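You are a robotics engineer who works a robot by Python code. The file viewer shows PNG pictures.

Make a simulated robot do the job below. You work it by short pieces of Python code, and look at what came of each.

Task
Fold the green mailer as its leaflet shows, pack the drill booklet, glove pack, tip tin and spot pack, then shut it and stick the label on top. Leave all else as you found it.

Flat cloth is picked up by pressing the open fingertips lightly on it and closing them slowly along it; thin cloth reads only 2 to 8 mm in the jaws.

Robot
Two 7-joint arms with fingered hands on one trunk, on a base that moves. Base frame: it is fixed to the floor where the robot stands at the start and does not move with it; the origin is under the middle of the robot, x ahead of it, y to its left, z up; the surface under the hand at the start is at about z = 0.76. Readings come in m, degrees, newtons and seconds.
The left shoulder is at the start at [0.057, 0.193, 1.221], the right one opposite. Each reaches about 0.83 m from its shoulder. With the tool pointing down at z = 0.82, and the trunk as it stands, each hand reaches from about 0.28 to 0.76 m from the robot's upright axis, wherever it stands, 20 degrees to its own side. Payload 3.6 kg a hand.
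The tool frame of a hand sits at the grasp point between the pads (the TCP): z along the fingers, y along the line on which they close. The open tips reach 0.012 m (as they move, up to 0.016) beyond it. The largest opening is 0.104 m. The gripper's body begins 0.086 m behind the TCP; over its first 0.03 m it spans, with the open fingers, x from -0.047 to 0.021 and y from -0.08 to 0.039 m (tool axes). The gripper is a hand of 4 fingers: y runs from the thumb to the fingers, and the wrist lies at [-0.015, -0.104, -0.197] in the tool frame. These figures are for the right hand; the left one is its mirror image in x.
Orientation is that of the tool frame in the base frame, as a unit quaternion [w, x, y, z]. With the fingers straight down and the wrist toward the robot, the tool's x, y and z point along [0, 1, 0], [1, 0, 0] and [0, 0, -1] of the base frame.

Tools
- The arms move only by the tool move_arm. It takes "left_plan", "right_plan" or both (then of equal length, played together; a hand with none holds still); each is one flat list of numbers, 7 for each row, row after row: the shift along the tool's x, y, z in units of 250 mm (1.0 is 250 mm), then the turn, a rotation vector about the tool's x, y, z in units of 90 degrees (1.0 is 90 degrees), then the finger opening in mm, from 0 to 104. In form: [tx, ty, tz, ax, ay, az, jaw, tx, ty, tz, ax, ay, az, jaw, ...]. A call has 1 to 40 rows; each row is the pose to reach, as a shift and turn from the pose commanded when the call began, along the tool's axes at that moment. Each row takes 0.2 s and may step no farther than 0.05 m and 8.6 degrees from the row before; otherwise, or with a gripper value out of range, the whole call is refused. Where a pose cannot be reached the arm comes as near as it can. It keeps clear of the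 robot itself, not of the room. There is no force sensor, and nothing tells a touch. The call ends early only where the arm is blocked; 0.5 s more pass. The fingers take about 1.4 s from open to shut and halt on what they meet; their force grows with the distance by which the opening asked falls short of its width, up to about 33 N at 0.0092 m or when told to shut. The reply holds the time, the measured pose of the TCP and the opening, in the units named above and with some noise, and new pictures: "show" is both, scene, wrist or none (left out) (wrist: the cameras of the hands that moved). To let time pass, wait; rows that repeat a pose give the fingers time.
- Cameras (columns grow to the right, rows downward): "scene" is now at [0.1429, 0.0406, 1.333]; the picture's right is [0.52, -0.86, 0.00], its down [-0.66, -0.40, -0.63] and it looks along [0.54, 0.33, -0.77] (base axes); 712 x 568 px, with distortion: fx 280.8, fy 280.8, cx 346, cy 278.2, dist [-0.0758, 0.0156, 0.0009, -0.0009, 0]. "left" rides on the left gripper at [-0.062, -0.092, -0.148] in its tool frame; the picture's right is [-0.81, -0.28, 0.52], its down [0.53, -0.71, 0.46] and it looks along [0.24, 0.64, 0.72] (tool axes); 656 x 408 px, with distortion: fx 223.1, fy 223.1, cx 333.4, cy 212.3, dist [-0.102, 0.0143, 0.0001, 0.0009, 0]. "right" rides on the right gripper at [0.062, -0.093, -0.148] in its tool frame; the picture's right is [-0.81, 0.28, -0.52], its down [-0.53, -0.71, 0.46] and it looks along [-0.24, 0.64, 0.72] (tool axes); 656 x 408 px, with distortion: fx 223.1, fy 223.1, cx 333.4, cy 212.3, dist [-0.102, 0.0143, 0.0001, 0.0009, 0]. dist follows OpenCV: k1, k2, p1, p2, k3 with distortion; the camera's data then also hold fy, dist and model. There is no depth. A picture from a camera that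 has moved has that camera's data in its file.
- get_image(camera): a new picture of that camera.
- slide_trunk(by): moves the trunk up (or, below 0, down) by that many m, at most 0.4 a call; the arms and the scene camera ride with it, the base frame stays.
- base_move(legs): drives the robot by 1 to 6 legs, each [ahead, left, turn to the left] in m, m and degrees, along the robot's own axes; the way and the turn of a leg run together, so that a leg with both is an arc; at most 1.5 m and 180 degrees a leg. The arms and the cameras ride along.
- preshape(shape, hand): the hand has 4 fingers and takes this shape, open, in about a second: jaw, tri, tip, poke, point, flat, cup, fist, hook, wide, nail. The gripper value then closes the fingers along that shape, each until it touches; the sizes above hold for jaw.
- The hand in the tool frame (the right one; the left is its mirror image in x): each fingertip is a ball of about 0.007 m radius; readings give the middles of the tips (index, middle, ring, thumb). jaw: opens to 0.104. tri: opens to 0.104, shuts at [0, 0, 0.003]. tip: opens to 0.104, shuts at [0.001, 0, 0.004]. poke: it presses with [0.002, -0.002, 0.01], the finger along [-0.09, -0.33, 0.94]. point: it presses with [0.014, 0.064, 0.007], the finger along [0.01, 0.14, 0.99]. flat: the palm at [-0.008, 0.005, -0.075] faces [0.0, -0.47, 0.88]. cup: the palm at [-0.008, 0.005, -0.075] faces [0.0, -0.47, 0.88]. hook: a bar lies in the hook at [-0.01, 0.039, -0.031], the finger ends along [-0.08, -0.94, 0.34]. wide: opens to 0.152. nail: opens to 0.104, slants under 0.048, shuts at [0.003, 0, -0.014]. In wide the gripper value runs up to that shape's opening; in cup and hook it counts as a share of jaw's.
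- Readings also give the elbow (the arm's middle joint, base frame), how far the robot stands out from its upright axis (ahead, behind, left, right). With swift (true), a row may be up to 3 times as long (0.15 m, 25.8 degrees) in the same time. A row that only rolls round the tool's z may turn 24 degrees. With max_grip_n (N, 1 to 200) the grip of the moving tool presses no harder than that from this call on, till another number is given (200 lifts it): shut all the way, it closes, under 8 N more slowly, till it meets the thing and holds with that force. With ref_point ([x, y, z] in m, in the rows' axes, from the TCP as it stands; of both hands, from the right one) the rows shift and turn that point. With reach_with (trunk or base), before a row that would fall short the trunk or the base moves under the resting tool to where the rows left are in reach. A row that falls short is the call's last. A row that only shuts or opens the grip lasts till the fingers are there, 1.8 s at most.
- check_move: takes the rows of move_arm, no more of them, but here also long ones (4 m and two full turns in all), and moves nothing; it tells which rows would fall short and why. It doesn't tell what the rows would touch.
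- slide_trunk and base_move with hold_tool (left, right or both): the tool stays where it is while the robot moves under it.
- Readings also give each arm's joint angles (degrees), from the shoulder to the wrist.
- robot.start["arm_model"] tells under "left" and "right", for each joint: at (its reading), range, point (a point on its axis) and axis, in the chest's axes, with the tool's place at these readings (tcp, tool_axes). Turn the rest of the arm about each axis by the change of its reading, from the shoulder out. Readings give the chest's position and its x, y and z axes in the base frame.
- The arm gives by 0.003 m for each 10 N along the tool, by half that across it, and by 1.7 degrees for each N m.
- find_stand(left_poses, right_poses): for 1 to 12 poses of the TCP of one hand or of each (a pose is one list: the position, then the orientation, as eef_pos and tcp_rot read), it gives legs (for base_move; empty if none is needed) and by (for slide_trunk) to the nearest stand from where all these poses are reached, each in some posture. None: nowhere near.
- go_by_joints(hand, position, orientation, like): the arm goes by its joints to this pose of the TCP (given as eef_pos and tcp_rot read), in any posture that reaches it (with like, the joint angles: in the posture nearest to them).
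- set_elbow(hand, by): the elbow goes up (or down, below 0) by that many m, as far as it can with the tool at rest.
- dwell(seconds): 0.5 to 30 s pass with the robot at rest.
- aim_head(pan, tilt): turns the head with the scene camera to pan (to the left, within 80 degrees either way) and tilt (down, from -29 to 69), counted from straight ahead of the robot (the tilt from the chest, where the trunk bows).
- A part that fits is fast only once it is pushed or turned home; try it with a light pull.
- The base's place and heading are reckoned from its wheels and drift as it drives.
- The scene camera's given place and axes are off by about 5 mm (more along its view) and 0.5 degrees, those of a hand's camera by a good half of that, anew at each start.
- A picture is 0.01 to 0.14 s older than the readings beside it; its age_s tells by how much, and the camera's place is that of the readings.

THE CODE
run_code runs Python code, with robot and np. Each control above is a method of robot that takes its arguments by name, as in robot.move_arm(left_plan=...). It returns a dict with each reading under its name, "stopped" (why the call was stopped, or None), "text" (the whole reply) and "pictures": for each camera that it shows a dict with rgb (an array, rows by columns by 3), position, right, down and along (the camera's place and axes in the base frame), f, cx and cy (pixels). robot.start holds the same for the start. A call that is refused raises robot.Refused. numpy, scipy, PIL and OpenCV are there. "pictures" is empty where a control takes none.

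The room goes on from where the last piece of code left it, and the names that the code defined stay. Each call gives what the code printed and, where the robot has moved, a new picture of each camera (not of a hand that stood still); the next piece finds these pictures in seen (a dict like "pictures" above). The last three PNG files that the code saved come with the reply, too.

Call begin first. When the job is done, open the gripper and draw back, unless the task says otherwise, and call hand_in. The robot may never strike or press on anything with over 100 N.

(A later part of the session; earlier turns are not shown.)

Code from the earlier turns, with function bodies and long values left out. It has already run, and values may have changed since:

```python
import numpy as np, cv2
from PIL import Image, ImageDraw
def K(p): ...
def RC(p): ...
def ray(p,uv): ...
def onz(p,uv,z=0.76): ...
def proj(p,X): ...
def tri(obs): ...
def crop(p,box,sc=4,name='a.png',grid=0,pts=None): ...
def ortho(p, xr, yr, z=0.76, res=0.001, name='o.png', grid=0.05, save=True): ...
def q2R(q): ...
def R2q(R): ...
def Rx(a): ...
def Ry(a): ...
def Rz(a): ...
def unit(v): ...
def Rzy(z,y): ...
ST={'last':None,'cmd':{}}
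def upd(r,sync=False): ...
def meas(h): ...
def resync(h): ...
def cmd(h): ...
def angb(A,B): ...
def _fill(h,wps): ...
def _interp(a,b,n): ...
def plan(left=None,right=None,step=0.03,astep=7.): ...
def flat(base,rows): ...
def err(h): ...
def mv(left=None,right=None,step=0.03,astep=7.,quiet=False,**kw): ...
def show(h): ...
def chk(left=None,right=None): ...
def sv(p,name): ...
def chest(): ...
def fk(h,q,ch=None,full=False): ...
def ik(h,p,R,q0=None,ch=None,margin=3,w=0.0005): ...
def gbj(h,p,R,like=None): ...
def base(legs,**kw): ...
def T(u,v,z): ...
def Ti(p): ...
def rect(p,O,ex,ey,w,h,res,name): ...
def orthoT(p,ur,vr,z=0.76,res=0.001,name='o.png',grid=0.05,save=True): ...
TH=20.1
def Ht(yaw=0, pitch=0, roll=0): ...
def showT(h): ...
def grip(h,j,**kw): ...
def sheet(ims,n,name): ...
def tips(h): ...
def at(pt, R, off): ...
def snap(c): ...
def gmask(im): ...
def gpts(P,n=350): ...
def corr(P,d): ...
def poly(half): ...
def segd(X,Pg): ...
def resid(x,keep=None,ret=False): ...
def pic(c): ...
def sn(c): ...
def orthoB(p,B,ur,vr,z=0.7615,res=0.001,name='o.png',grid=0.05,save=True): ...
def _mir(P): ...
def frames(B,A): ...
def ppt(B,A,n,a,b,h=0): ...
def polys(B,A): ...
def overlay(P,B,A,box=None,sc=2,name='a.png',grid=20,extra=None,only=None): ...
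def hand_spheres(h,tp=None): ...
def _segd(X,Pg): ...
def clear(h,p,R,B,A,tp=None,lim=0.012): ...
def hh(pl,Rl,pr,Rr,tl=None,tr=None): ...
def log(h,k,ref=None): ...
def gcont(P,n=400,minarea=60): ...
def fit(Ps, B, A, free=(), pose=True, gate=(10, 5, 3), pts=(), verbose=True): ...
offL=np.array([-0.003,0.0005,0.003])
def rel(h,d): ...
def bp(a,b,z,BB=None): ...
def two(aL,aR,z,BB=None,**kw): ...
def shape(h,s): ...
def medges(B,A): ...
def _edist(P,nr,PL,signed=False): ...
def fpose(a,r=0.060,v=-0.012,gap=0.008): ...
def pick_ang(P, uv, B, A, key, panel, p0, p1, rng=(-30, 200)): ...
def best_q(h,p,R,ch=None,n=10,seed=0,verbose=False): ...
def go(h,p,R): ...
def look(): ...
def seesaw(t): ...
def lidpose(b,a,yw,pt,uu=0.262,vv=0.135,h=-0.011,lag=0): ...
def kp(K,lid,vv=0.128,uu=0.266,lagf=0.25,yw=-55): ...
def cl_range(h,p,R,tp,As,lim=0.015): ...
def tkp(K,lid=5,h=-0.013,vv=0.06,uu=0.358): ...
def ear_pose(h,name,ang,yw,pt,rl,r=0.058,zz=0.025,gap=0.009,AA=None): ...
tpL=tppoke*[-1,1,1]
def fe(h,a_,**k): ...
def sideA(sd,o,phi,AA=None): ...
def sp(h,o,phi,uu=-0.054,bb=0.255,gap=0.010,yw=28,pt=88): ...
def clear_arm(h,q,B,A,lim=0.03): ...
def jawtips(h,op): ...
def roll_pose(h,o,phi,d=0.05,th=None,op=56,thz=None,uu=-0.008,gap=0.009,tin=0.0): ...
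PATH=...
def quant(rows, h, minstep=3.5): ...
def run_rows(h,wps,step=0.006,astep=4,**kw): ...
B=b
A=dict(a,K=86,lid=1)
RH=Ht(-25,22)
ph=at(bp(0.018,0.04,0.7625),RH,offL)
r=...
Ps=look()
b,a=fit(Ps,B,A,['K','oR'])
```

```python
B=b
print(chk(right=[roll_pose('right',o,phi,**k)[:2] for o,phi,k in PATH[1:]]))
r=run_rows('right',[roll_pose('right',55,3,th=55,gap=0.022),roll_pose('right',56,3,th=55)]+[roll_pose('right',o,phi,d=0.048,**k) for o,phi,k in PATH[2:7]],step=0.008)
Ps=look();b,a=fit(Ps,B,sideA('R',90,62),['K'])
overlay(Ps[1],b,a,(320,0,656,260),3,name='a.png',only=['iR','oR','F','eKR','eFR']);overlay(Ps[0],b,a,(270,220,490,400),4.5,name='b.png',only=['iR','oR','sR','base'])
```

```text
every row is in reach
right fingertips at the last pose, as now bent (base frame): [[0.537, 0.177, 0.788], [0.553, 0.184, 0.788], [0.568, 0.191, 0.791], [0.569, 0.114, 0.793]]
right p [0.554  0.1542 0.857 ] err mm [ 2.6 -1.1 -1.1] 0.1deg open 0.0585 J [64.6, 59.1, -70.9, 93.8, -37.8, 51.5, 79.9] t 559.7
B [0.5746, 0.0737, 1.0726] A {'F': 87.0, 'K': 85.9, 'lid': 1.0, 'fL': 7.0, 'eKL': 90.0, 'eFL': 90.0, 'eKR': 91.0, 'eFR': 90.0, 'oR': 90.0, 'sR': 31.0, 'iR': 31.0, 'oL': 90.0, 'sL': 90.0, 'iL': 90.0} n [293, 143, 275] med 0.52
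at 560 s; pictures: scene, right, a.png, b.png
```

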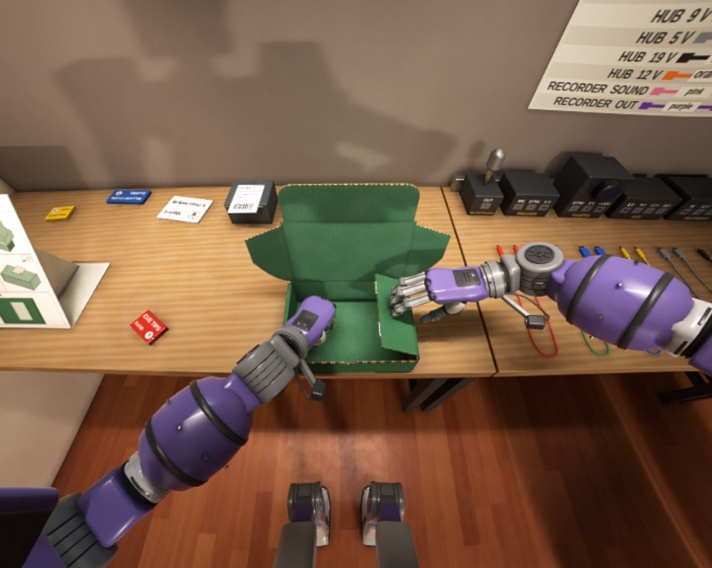

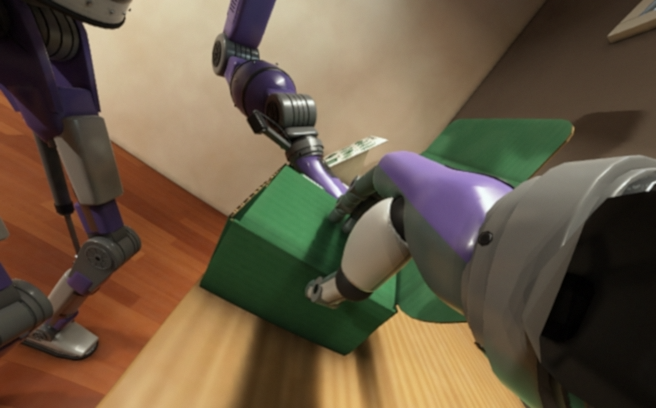

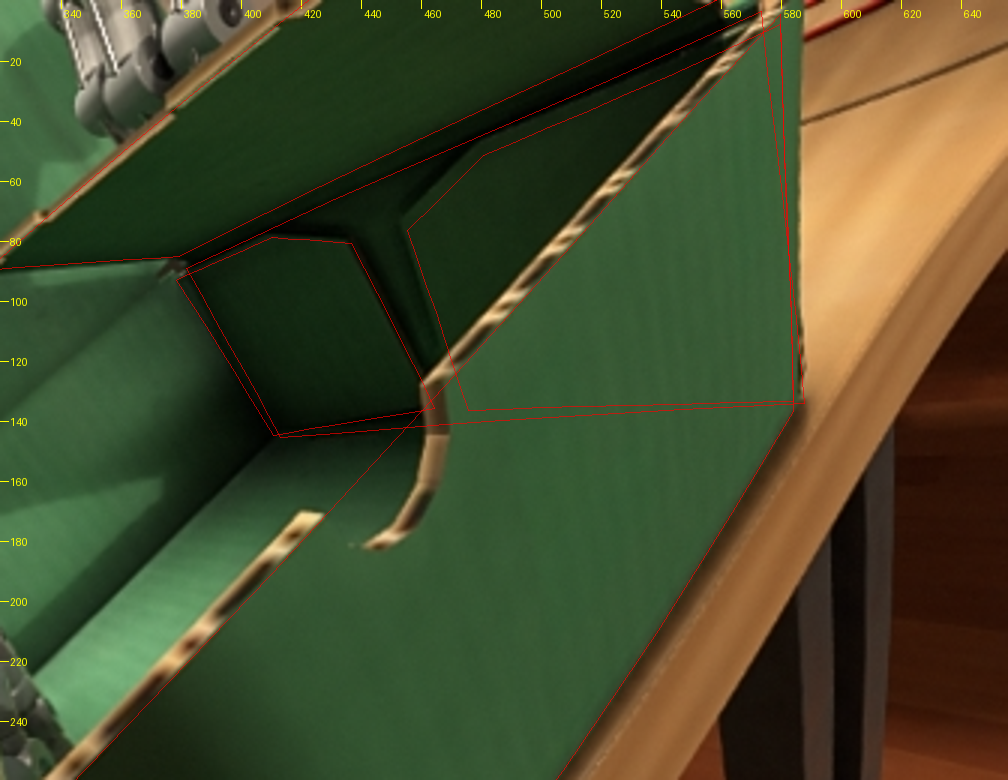

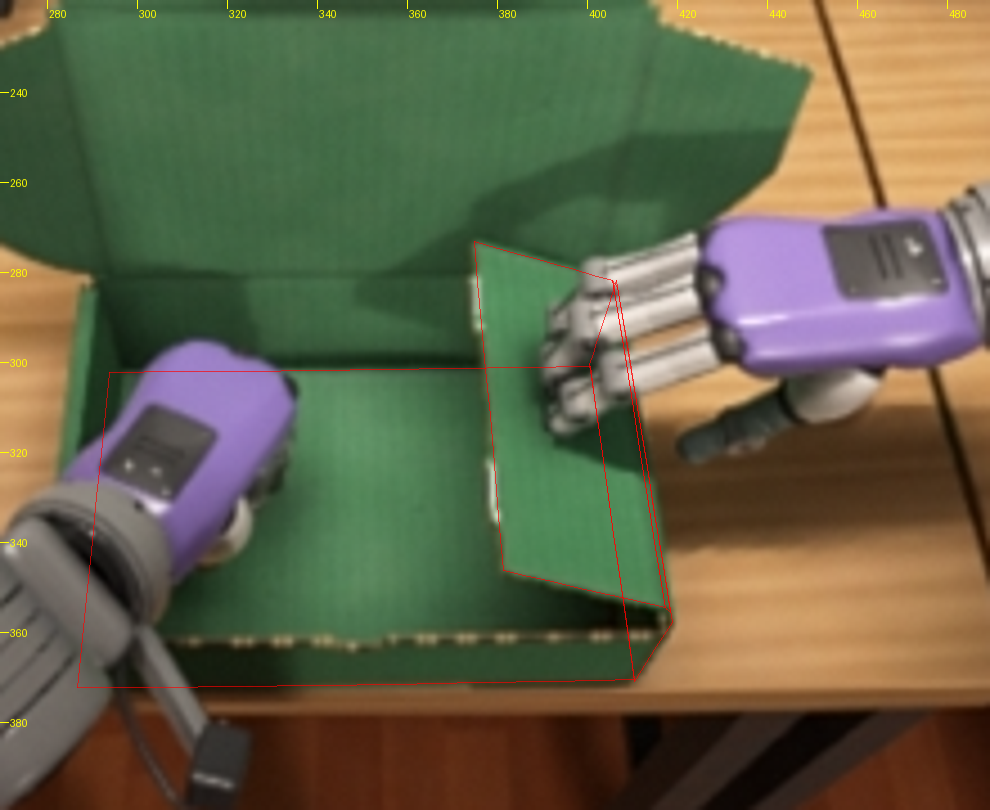

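```python
B=b
r=run_rows('right',[roll_pose('right',o,phi,d=0.049,**k) for o,phi,k in PATH[7:10]],step=0.006)
P1=pic('left');overlay(P1,B,sideA('R',90,103),(320,0,656,260),3,name='c.png',only=['iR','oR'])
if not r.get('bad'):
    r=run_rows('right',[roll_pose('right',o,phi,d=0.048,**k) for o,phi,k in PATH[10:13]]+[roll_pose('right',90,160,d=0.048,thz=0.038)],step=0.004)
print(tips('right'))
Ps=look()
overlay(Ps[1],B,sideA('R',90,159),(320,0,656,260),3,name='a.png',only=['iR','oR'])
```

```text
right p [0.5451 0.1663 0.8339] err mm [ 0.8 -0.8  0. ] 0.2deg open 0.0485 J [76.7, 58.0, -84.7, 102.0, -59.4, 40.6, 102.4] t 561.6
right p [0.5502 0.1554 0.8037] err mm [ 2.1 -1.8  1.6] 0.4deg open 0.0302 J [85.3, 53.6, -95.4, 104.0, -83.4, 40.9, 126.9] t 564.4
[[ 0.5646 -0.0235  0.8006]
 [ 0.5817 -0.022   0.8009]
 [ 0.5968 -0.0194  0.8033]
 [ 0.5688 -0.06    0.801 ]]
at 565 s; pictures: scene, right, c.png, a.png
```

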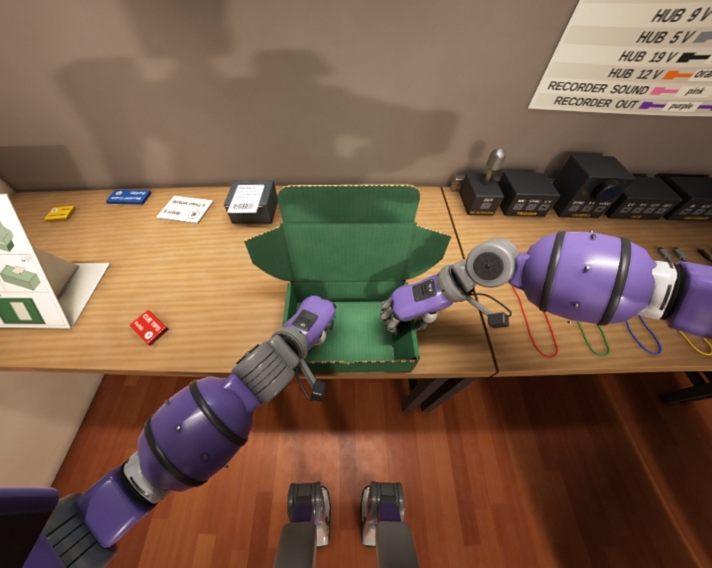

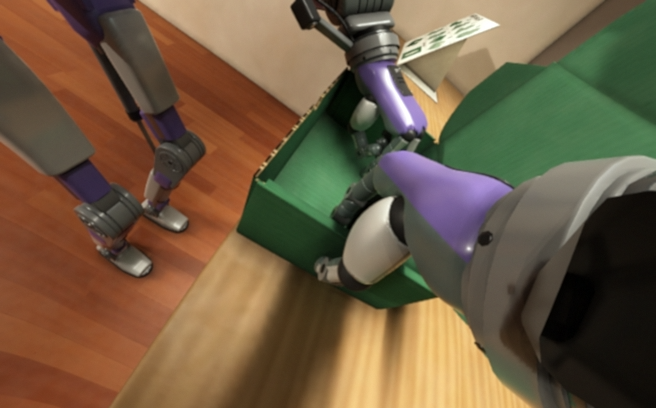

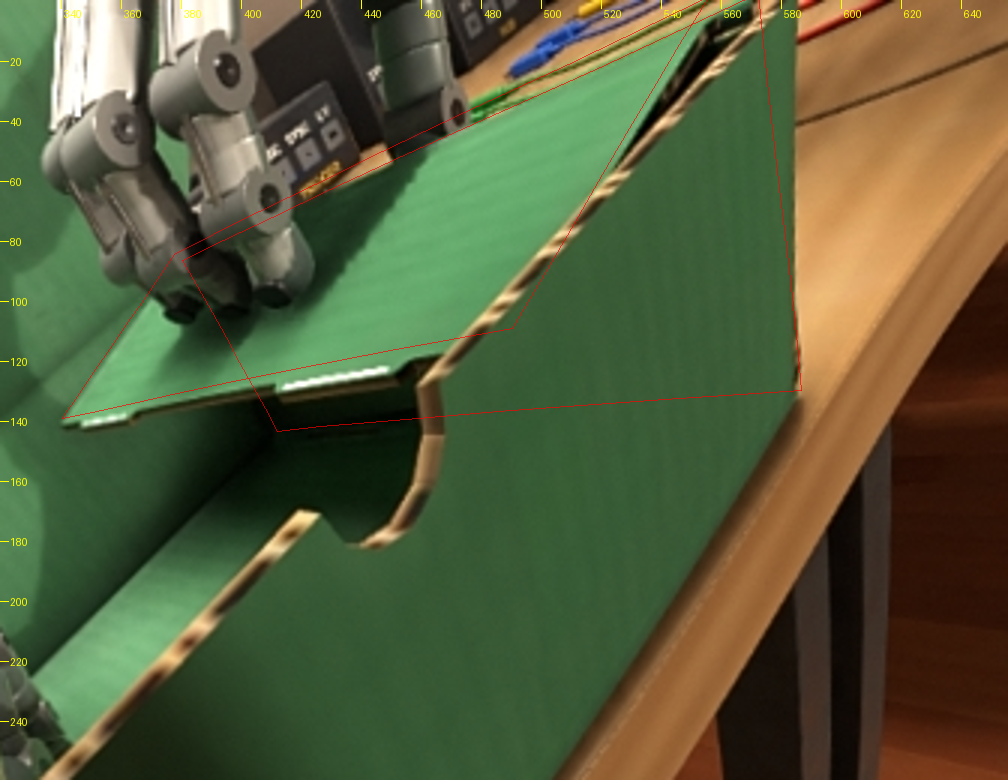

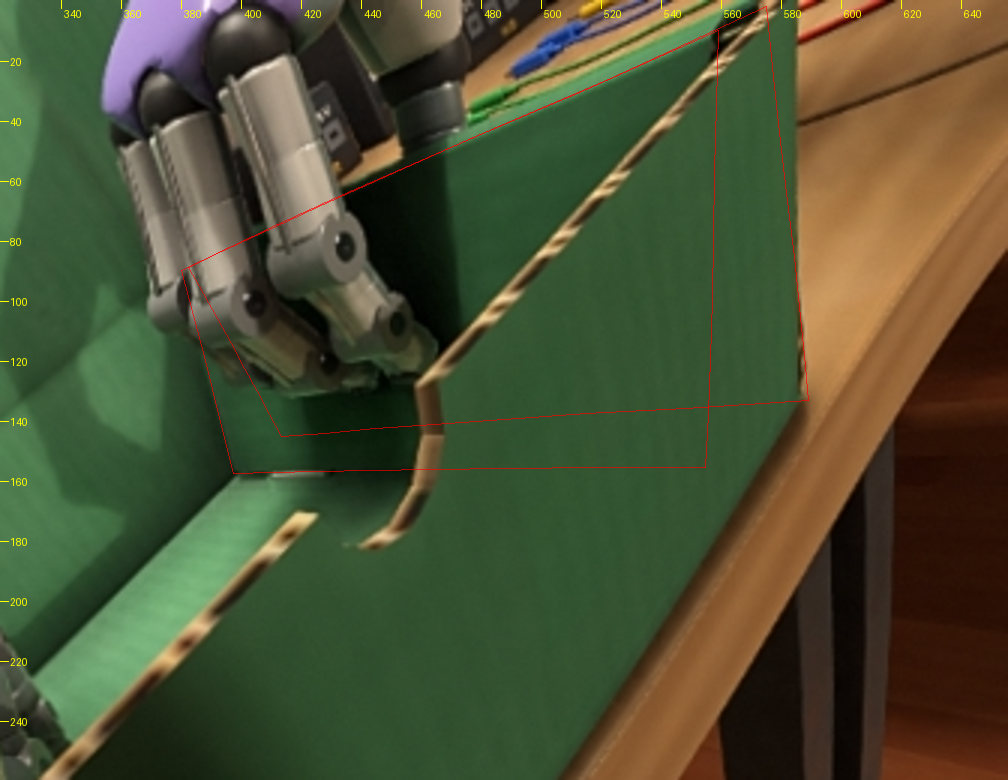

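```python
r=run_rows('right',[roll_pose('right',90,170,d=0.052,thz=0.029),roll_pose('right',90,180,d=0.055,thz=0.025)],step=0.003)
grip('right',0,max_grip_n=25);log('right',1);print(tips('right'))
grip('right',22,max_grip_n=200)
r=mv(right=[(rel('right',(0,0,0.002)),None,45)])
upd(robot.dwell(seconds=1.0))
P1=pic('left')
overlay(P1,B,sideA('R',90,180),(320,0,656,260),3,name='a.png',only=['iR','oR'])
```

```text
right p [0.5515 0.153  0.7981] err mm [0.6 3.  9.6] 1.3deg open 0.0224 J [85.5, 52.9, -96.0, 103.6, -85.7, 41.3, 128.4] t 566.7
tip [ 0.5824 -0.0272  0.7941] err [1.9 2.5 9.6] ft [0.0052, 0.018, 0.0036] [0.0004, -0.0139, 0.0017] 0.0222
[[ 0.5653 -0.0282  0.7937]
 [ 0.5824 -0.0272  0.7941]
 [ 0.5986 -0.0275  0.7976]
 [ 0.5706 -0.0599  0.797 ]]
right p [0.5527 0.1485 0.7917] err mm [ 1.8 -1.5  1.2] 0.2deg open 0.0414 J [85.3, 52.8, -96.5, 103.0, -86.5, 41.4, 128.7] t 568.8
at 570 s; pictures: scene, right, a.png
```

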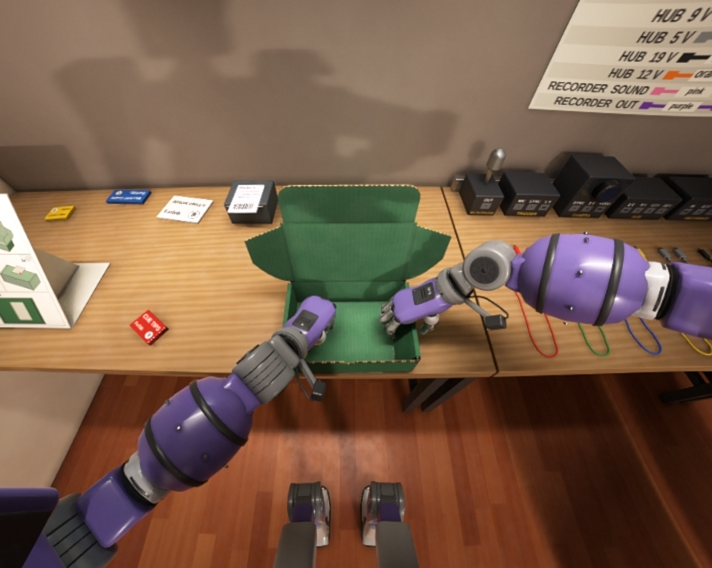

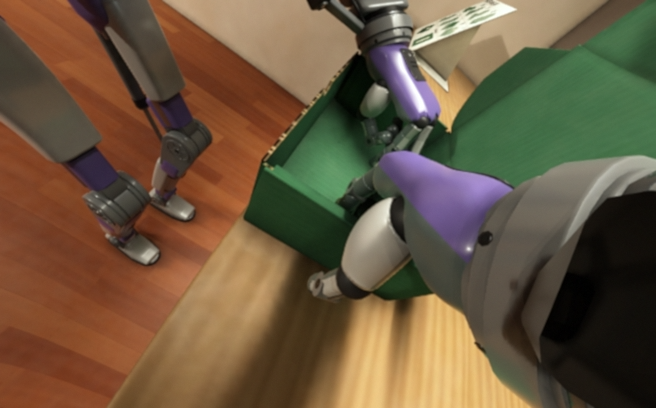

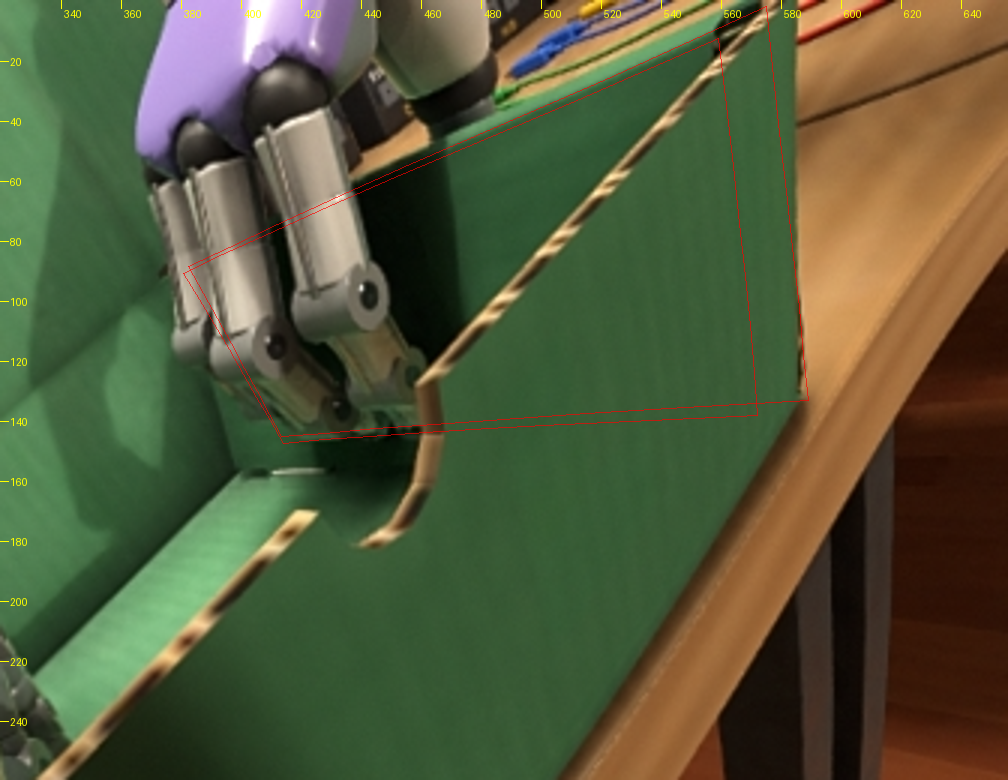

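```python
print(tips('right'))
r=mv(right=[(rel('right',(0,0.004,0.0)),None,36)],step=0.003)
grip('right',0,max_grip_n=200);log('right',1);print(tips('right'))
P0=pic('left')
r=mv(right=[(rel('right',(0,-0.003,0.003)),None,0)],step=0.002);log('right',1);print(tips('right'))
P1=pic('left')
sheet([np.array(crop(P,(340,40,520,200),3.5,'a.png')) for P in (P0,P1)],2,'a.png')
```

```text
[[ 0.5632 -0.0213  0.7853]
 [ 0.5809 -0.0207  0.7858]
 [ 0.5963 -0.0202  0.7892]
 [ 0.5713 -0.0813  0.7904]]
right p [0.5526 0.1524 0.7906] err mm [ 3.1 -1.4  0.1] 0.2deg open 0.0327 J [85.3, 52.1, -96.5, 102.9, -87.0, 41.5, 129.6] t 570.9
tip [ 0.5822 -0.026   0.7882] err [ 2.1 -3.2  1.3] ft [0.0059, 0.0204, 0.0044] [-0.0005, -0.0111, 0.002] 0.0227
[[ 0.5648 -0.0276  0.7862]
 [ 0.5822 -0.026   0.7882]
 [ 0.5993 -0.0259  0.7908]
 [ 0.5717 -0.0588  0.7905]]
right p [0.552  0.1491 0.7921] err mm [ 1.5 -1.9 -1.4] 0.2deg open 0.015 J [85.4, 52.6, -96.5, 103.0, -86.7, 42.0, 129.0] t 573.9
tip [ 0.5806 -0.0345  0.7895] err [ 0.7 -2.2 -1.4] ft [0.0049, 0.0151, 0.0022] [0.001, -0.0042, 0.0006] 0.015
[[ 0.5644 -0.0349  0.7889]
 [ 0.5806 -0.0345  0.7895]
 [ 0.5958 -0.0336  0.7924]
 [ 0.5687 -0.0539  0.7918]]
at 574 s; pictures: scene, right, a.png
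```

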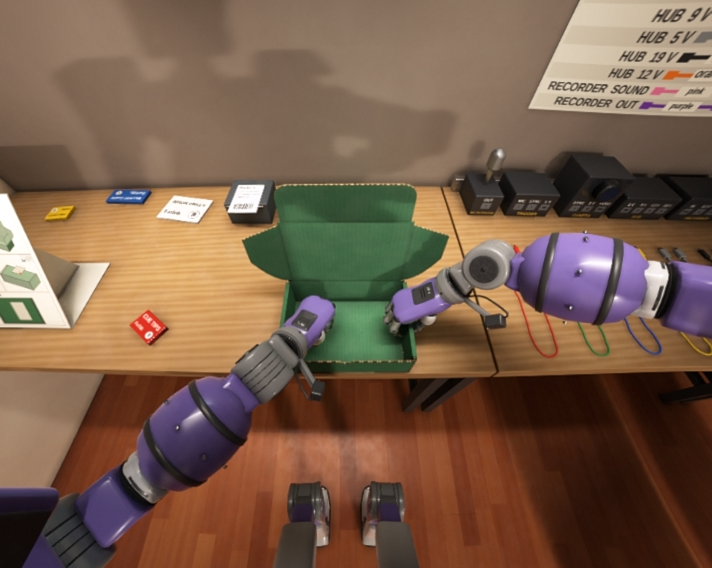

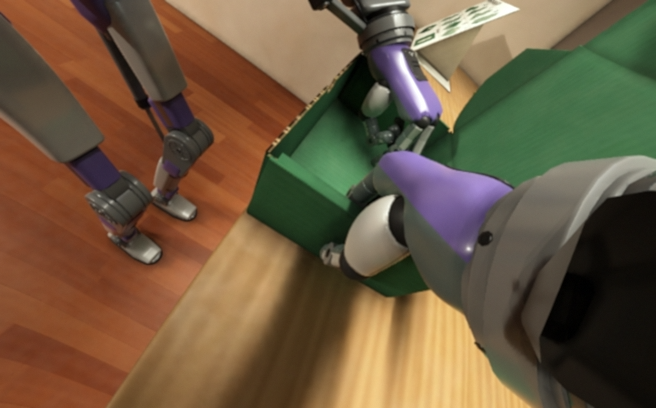

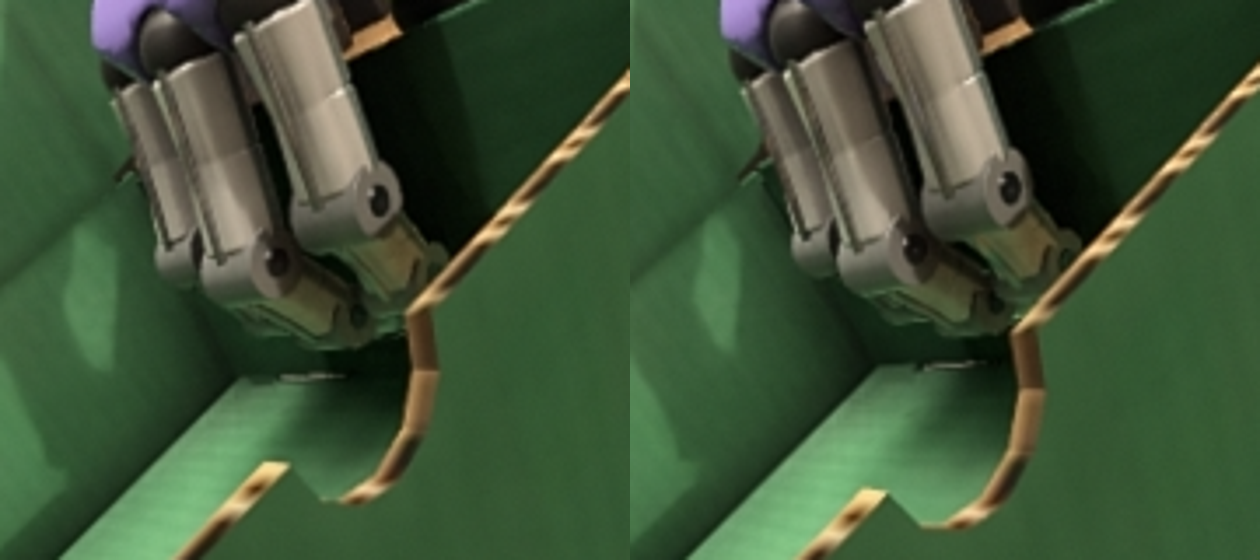

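```python
r=mv(right=[(rel('right',(0,0.003,-0.002)),None,0)],step=0.002)
grip('right',22);r=mv(right=[(rel('right',(0,0,0.001)),None,45)]);upd(robot.dwell(seconds=1.0))
A=sideA('R',90,180);A.update(eKR=90)
r=mv(right=[(rel('right',(0,0,0.085)),None),(rel('right',(-0.03,-0.08,0.12)),Ht(65,15))],step=0.02)
P1=pic('left')
r=mv(left=[(rel('left',(0,0,0.012)),None)],step=0.004)
r=mv(left=[(rel('left',(0,0,0.10)),None),(T(0.57,0.17,0.89),Ht(-50,15))],right=[(None,None),(T(0.57,-0.03,0.89),Ht(50,15))])
Ps=look();B,A=fit(Ps,B,A,['K','lid'])
crop(P1,(340,40,520,200),5,'c.png')
```

```text
right p [0.5517 0.1499 0.7914] err mm [ 2.2 -3.9 -0.1] 0.4deg open 0.0141 J [85.3, 52.3, -96.6, 102.9, -87.0, 41.9, 129.4] t 574.8
right p [0.5509 0.1542 0.7939] err mm [1.4 0.4 1.4] 0.2deg open 0.0418 J [85.6, 52.0, -96.5, 103.2, -87.3, 41.9, 130.2] t 576.6
right p [0.5499 0.0686 0.913 ] err mm [1.1 0.3 0.5] 0.2deg open 0.0449 J [82.5, 86.7, -89.1, 124.7, -62.6, 24.4, 121.4] t 580.1
left p [0.5171 0.3128 0.7778] err mm [-1.4 -0.2  0.7] 0.1deg open 0.0002 J [18.8, 27.5, -39.3, 114.3, -9.2, -38.3, 32.3] t 581.8
left p [0.4759 0.356  0.8894] err mm [-1.   0.5 -0.6] 0.4deg open 0.0002 J [39.5, 57.8, -43.3, 130.9, 44.8, -42.3, 8.6] t 586.6
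right p [0.5463 0.1671 0.8915] err mm [ 0.7 -0.6  1.5] 0.1deg open 0.0449 J [17.6, 27.8, -6.1, 131.0, -129.0, 69.8, 157.3] t 586.6
B [0.5748, 0.0784, 0.0471] A {'F': 87.0, 'K': 85.2, 'lid': 2.4, 'fL': 7.0, 'eKL': 90.0, 'eFL': 90.0, 'eKR': 90.0, 'eFR': 90.0, 'oR': 90.0, 'sR': 90.0, 'iR': 90.0, 'oL': 90.0, 'sL': 90.0, 'iL': 90.0} n [286, 223, 272] med 0.5
at 587 s; pictures: scene, right, left, c.png
```

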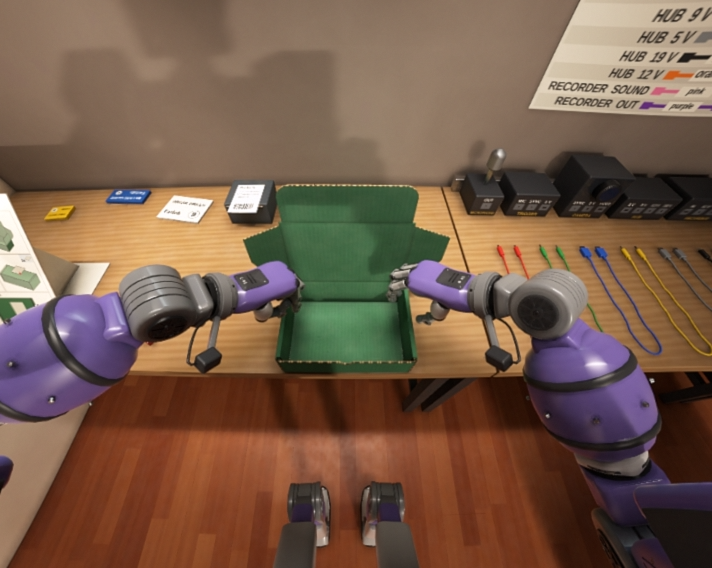

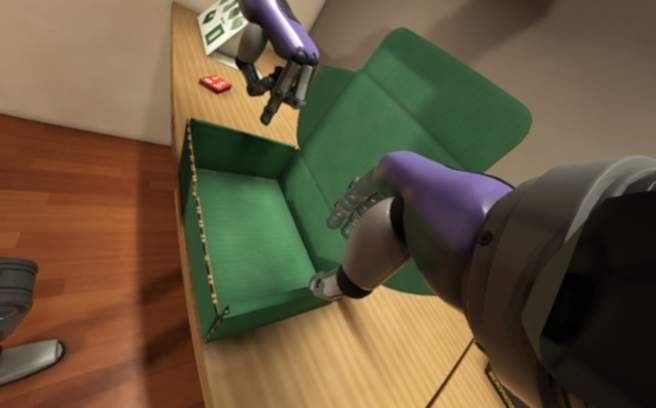

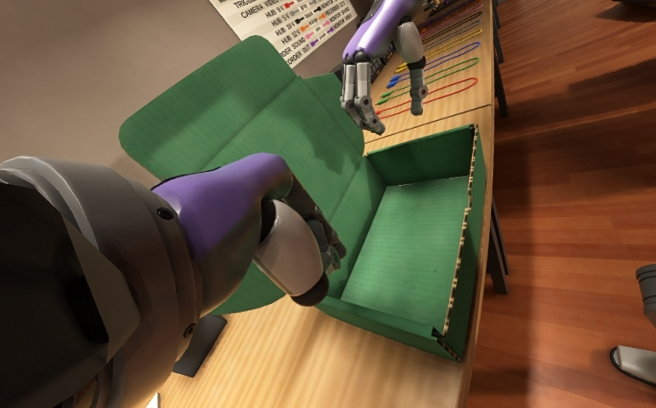

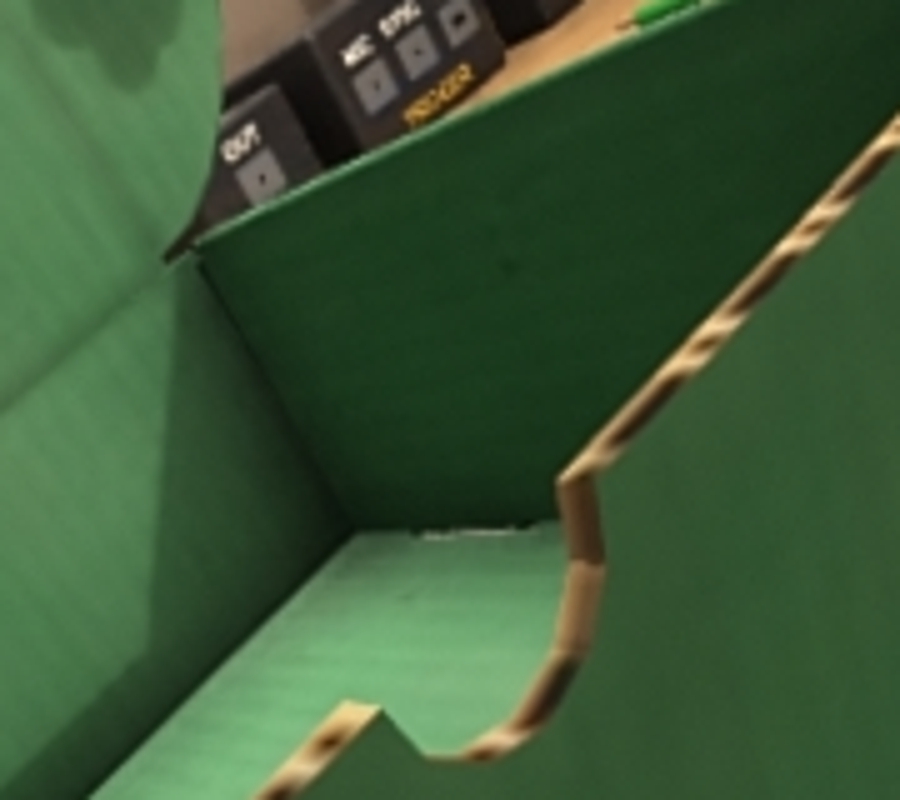

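```python
overlay(Ps[1],B,A,(350,110,500,230),7,name='a.png',only=['iR','base'],extra=[bp(u,-0.116,0.7618) for u in (-0.06,-0.027,0.027,0.06)])
overlay(Ps[2],B,A,(170,100,320,220),7,name='b.png',only=['iL','base'],extra=[bp(u,0.116,0.7618) for u in (-0.06,-0.027,0.027,0.06)])
crop(Ps[1],(370,160,490,210),9,'c.png')
```

```text
at 587 s; pictures: a.png, b.png, c.png
```

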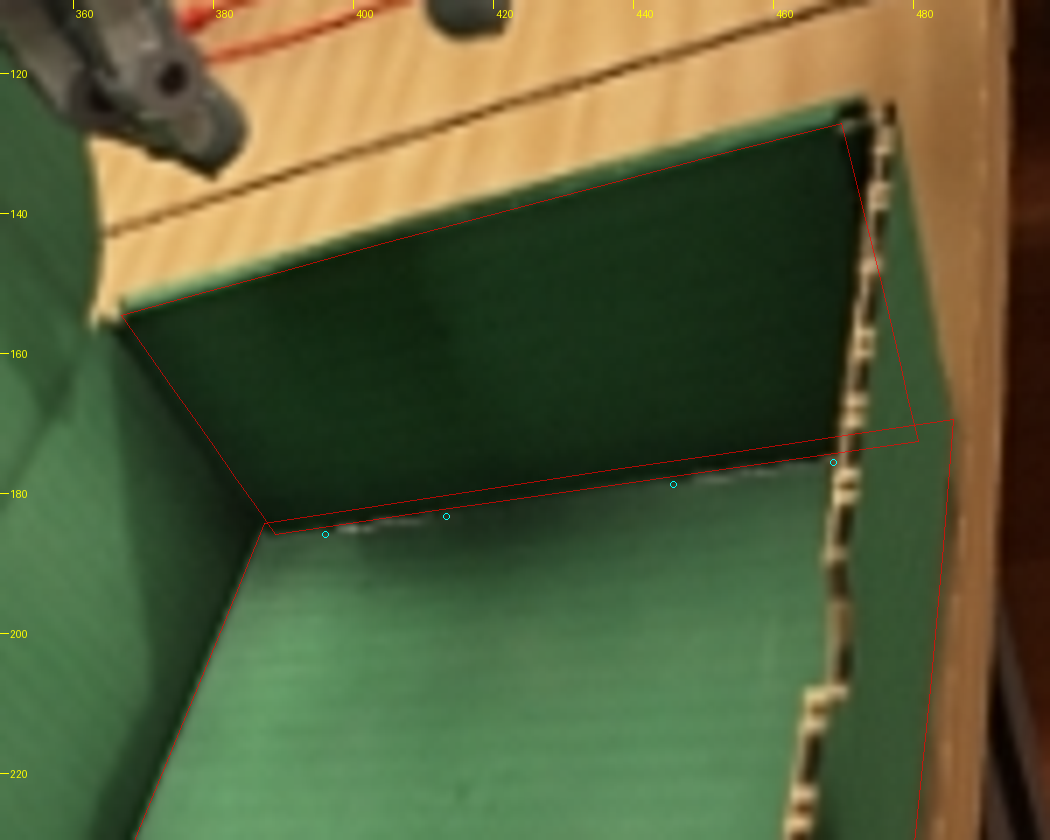

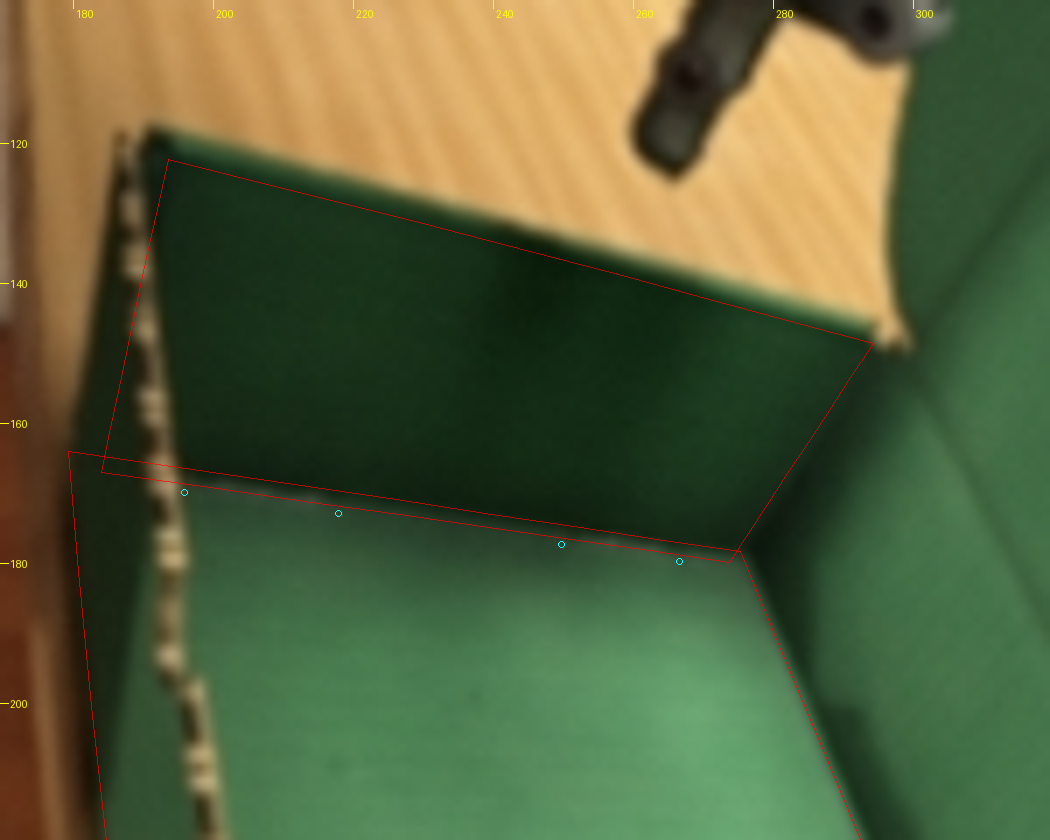

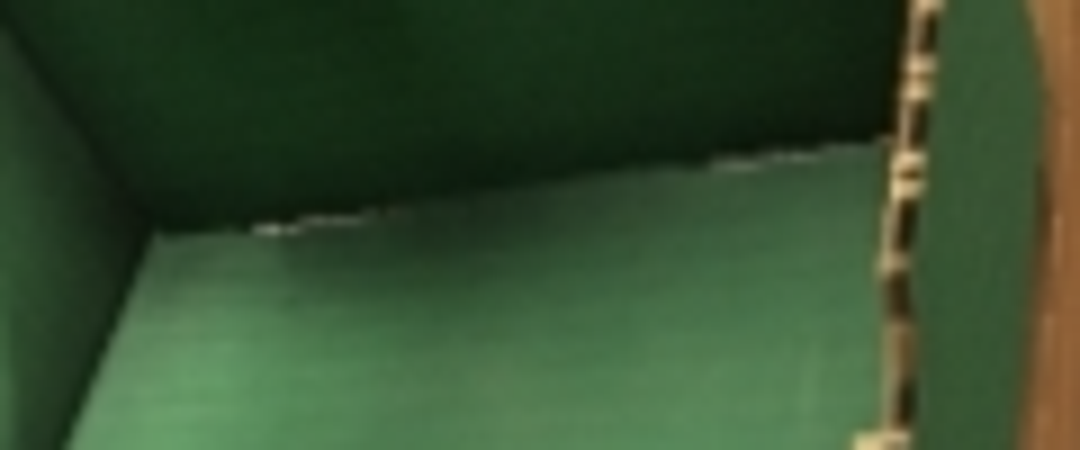

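```python
lib7 = r'''
def rpose():
    x,y,h=ST['last']['robot x, y, heading'];t=Ti(np.array([x,y,0]));return np.array([t[0],t[1],h-TH])
def RB(a,l,z):
    u,v,h=rpose();d=Rz(h)@np.array([a,l,0]);return T(u+d[0],v+d[1],z)
def legs_to(u,v,h):
    c=rpose();d=Rz(-c[2])@np.array([u-c[0],v-c[1],0]);return [float(d[0]),float(d[1])],float(h-c[2])
def shift_to(u,v):
    d,_=legs_to(u,v,0);r=base([[d[0],d[1],0]]);print('robot T',rpose());return r
def turn_to(h):
    r=base([[0,0,float(h-rpose()[2])]]);print('robot T',rpose());return r
def park(h,a=0.33,l=0.30,z=0.90):
    sg=1 if h=='left' else -1
    return go(h,RB(a,l*sg,z),Ht(rpose()[2]-5*sg,45))
'''
open('lib7.py','w').write(lib7); exec(lib7)
BOX=list(B);ABOX=dict(A)
r=mv(left=[(T(0.52,0.28,0.91),Ht(-35,30))],right=[(T(0.52,-0.14,0.91),Ht(35,30))])
park('left');park('right')
shape('left','jaw');grip('left',60)
print(ST['last']['stands out'],rpose())
r=shift_to(0.06,0.08)
r=shift_to(0.06,0.42)
upd(robot.aim_head(pan=10,tilt=45))
```

```text
left p [0.3921 0.4413 0.9112] err mm [-0.  -0.3  1.2] 0.2deg open 0.0002 J [-31.2, 66.5, 13.0, 138.1, 12.4, -8.4, 36.3] t 588.4
right p [0.5386 0.0489 0.9085] err mm [ 2.2  1.7 -1.5] 0.3deg open 0.0449 J [-14.5, 26.0, 24.0, 136.0, -104.1, 46.8, 136.7] t 588.4
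left p [0.3435 0.527  0.9007] err mm [ 0.1 -0.4  0.7] 0.3deg open 0.0002 J [-33.7, 25.4, 19.8, 132.0, 2.9, 4.0, 27.7] t 590.2
right p [ 0.5508 -0.0361  0.8994] err mm [-0.8 -0.7 -0.6] 0.3deg open 0.0449 J [-34.0, 25.5, 20.0, 132.1, 8.9, 3.5, 22.0] t 593.3
[0.37, 0.26, 0.424, 0.421] [0.1748 0.0761 0.2   ]
None [0.0299, 0.0946, 20.2] [0.371, 0.26, 0.423, 0.421]
robot T [0.0606 0.0786 0.1   ]
None [-0.0887, 0.4198, 20.6] [0.37, 0.26, 0.423, 0.422]
robot T [0.061  0.4247 0.5   ]
at 603 s; pictures: scene, right, left
```

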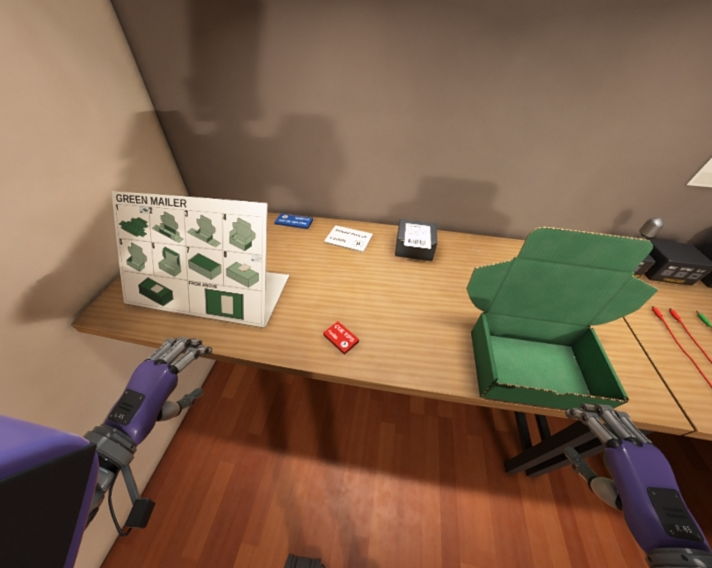

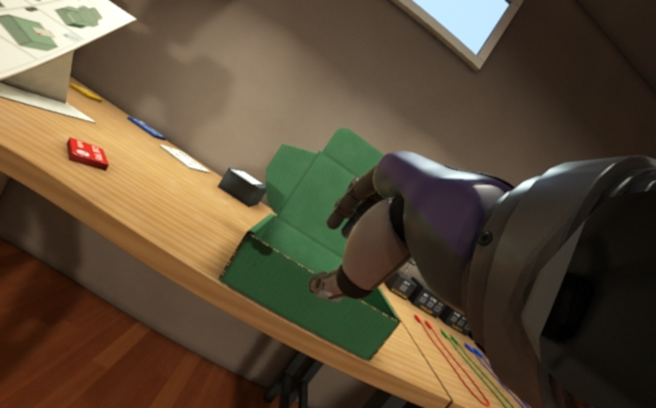

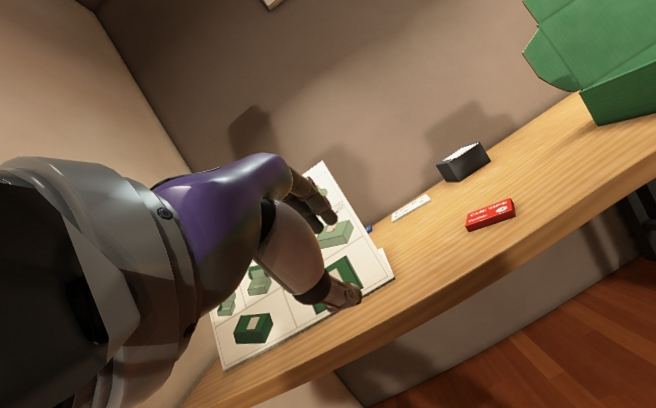

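```python
go('left',RB(0.30,0.30,0.84),Ht(-105,30))
L=pic('left');print(rpose(),Ti(L['position']))
def rect_plane(P,O,ex,ey,xr,yr,res,name,grid=0.05):
    xs=np.arange(xr[0],xr[1],res);ys=np.arange(yr[1],yr[0],-res);X,Y=np.meshgrid(xs,ys)
    uv=proj(P,(O+X[...,None]*ex+Y[...,None]*ey).reshape(-1,3)).reshape(X.shape+(2,)).astype(np.float32)
    I=Image.fromarray(cv2.remap(P['rgb'],uv[...,0],uv[...,1],cv2.INTER_CUBIC));d=ImageDraw.Draw(I,'RGBA')
    for x in np.arange(np.ceil(xr[0]/grid)*grid,xr[1],grid): c=(x-xr[0])/res;d.line([(c,0),(c,I.size[1])],fill=(255,255,0,70));d.text((c+2,2),'%.2f'%x,fill=(255,255,0))
    for y in np.arange(np.ceil(yr[0]/grid)*grid,yr[1],grid): c=(yr[1]-y)/res;d.line([(0,c),(I.size[0],c)],fill=(255,255,0,70));d.text((2,c),'%.2f'%y,fill=(255,255,0))
    I.save(name)
O=RB(0,0.08,0);rect_plane(L,O,unit(RB(1,0.08,0)-O),np.array([0,0,1.]),(-0.35,0.35),(0.3,1.3),0.001,'a.png')
print(robot.find_stand(right_poses=[list(T(0.985,1.03,0.77))+R2q(Ht(85,25))])['text'])
```

```text
left p [0.0868 0.8064 0.8408] err mm [0.3 0.  0.8] 0.2deg open 0.0594 J [33.1, 65.6, -32.8, 80.2, -47.5, 90.5, 63.7] t 606.4
[0.0609 0.4249 0.5   ] [0.3385 0.898  0.922 ]
legs: [[0.45, 0.45, 0.0]]
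by: -0.1
at 606 s; pictures: scene, left, a.png
```

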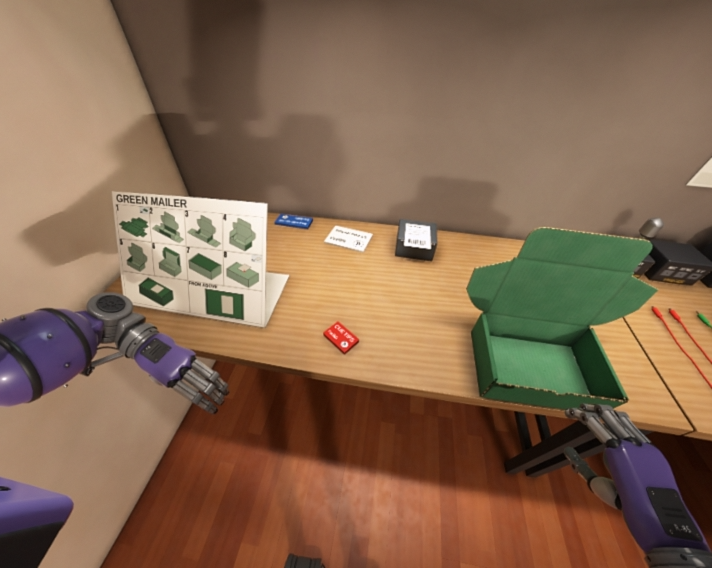

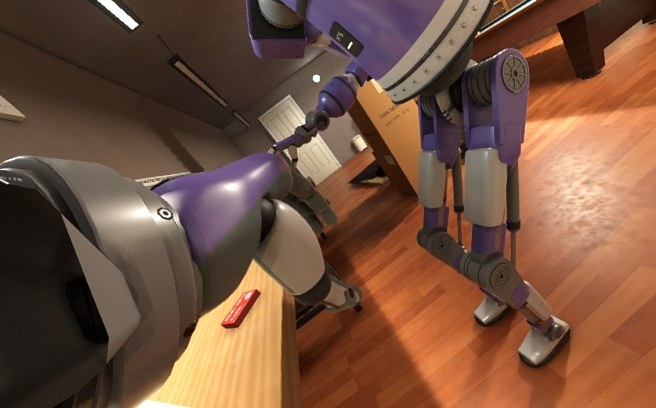

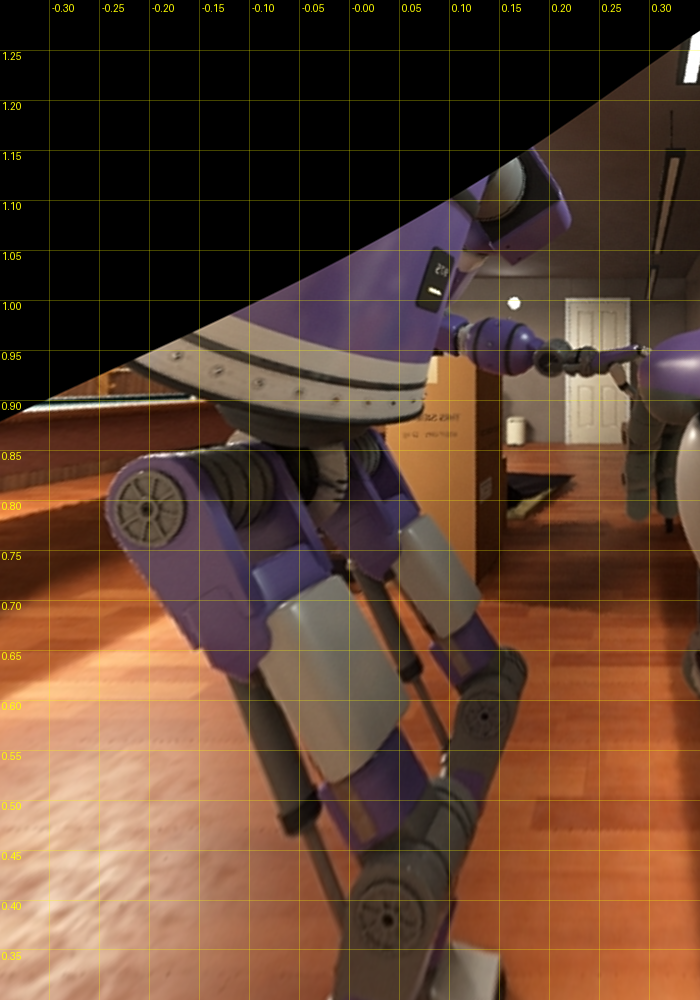

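```python
qh=np.array([12,17,0,50,0,0,60.])
P,R,pts,_=fk('left',qh,full=True);print(Ti(P),Ti(pts[[3,5]]))
qm=np.array([0,30,0,95,0,10,40.]);Pm,Rm=fk('left',qm);print(Ti(Pm))
gbj('left',RB(0.27,0.36,0.78),Ht(-30,45),best_q('left',RB(0.27,0.36,0.78),Ht(-30,45)))
gbj('left',P,R,qh)
print(ST['last']['stands out'])
r=mv(right=[(RB(0.36,-0.25,0.93),None)])
turn_to(25)
print(Ti(cmd('right')[0]))
r=shift_to(0.06,0.60)
r=shift_to(0.32,0.60)
upd(robot.aim_head(pan=-15,tilt=40))
print(Ti(cmd('right')[0]),Ti(cmd('left')[0]))
```

```text
[0.3793 0.7767 0.5116] [[0.086  0.7069 0.9241]
 [0.2455 0.7692 0.6907]]
[0.5074 0.7284 0.7771]
left p [0.0372 0.853  0.7805] err mm [-0.1  1.   0.5] 0.2deg open 0.0594 J [-26.2, 44.6, 10.3, 86.8, -6.6, 52.2, 39.5] t 608.9
left p [0.0898 0.8598 0.5117] err mm [0.5 0.1 0.1] 0.2deg open 0.0594 J [12.0, 16.9, 0.0, 50.2, 4.4, -0.1, 55.7] t 610.7
[0.368, 0.26, 0.43, 0.421]
right p [0.3369 0.3125 0.9299] err mm [ 0.8 -0.1 -0.1] 0.2deg open 0.0449 J [-25.0, 21.3, 13.1, 140.3, 5.4, -11.5, 18.7] t 611.7
None [-0.0899, 0.4188, 44.5] [0.397, 0.26, 0.43, 0.382]
robot T [ 0.0595  0.4242 24.4   ]
[0.4911 0.3444 0.9304]
None [-0.1446, 0.5804, 45.0] [0.397, 0.26, 0.43, 0.383]
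robot T [ 0.0637  0.5947 24.9   ]
None [0.0882, 0.6729, 44.6] [0.397, 0.26, 0.43, 0.383]
robot T [ 0.3141  0.6016 24.5   ]
[0.7473 0.5224 0.93  ] [0.4633 1.0542 0.5125]
at 619 s; pictures: scene, right, left
```

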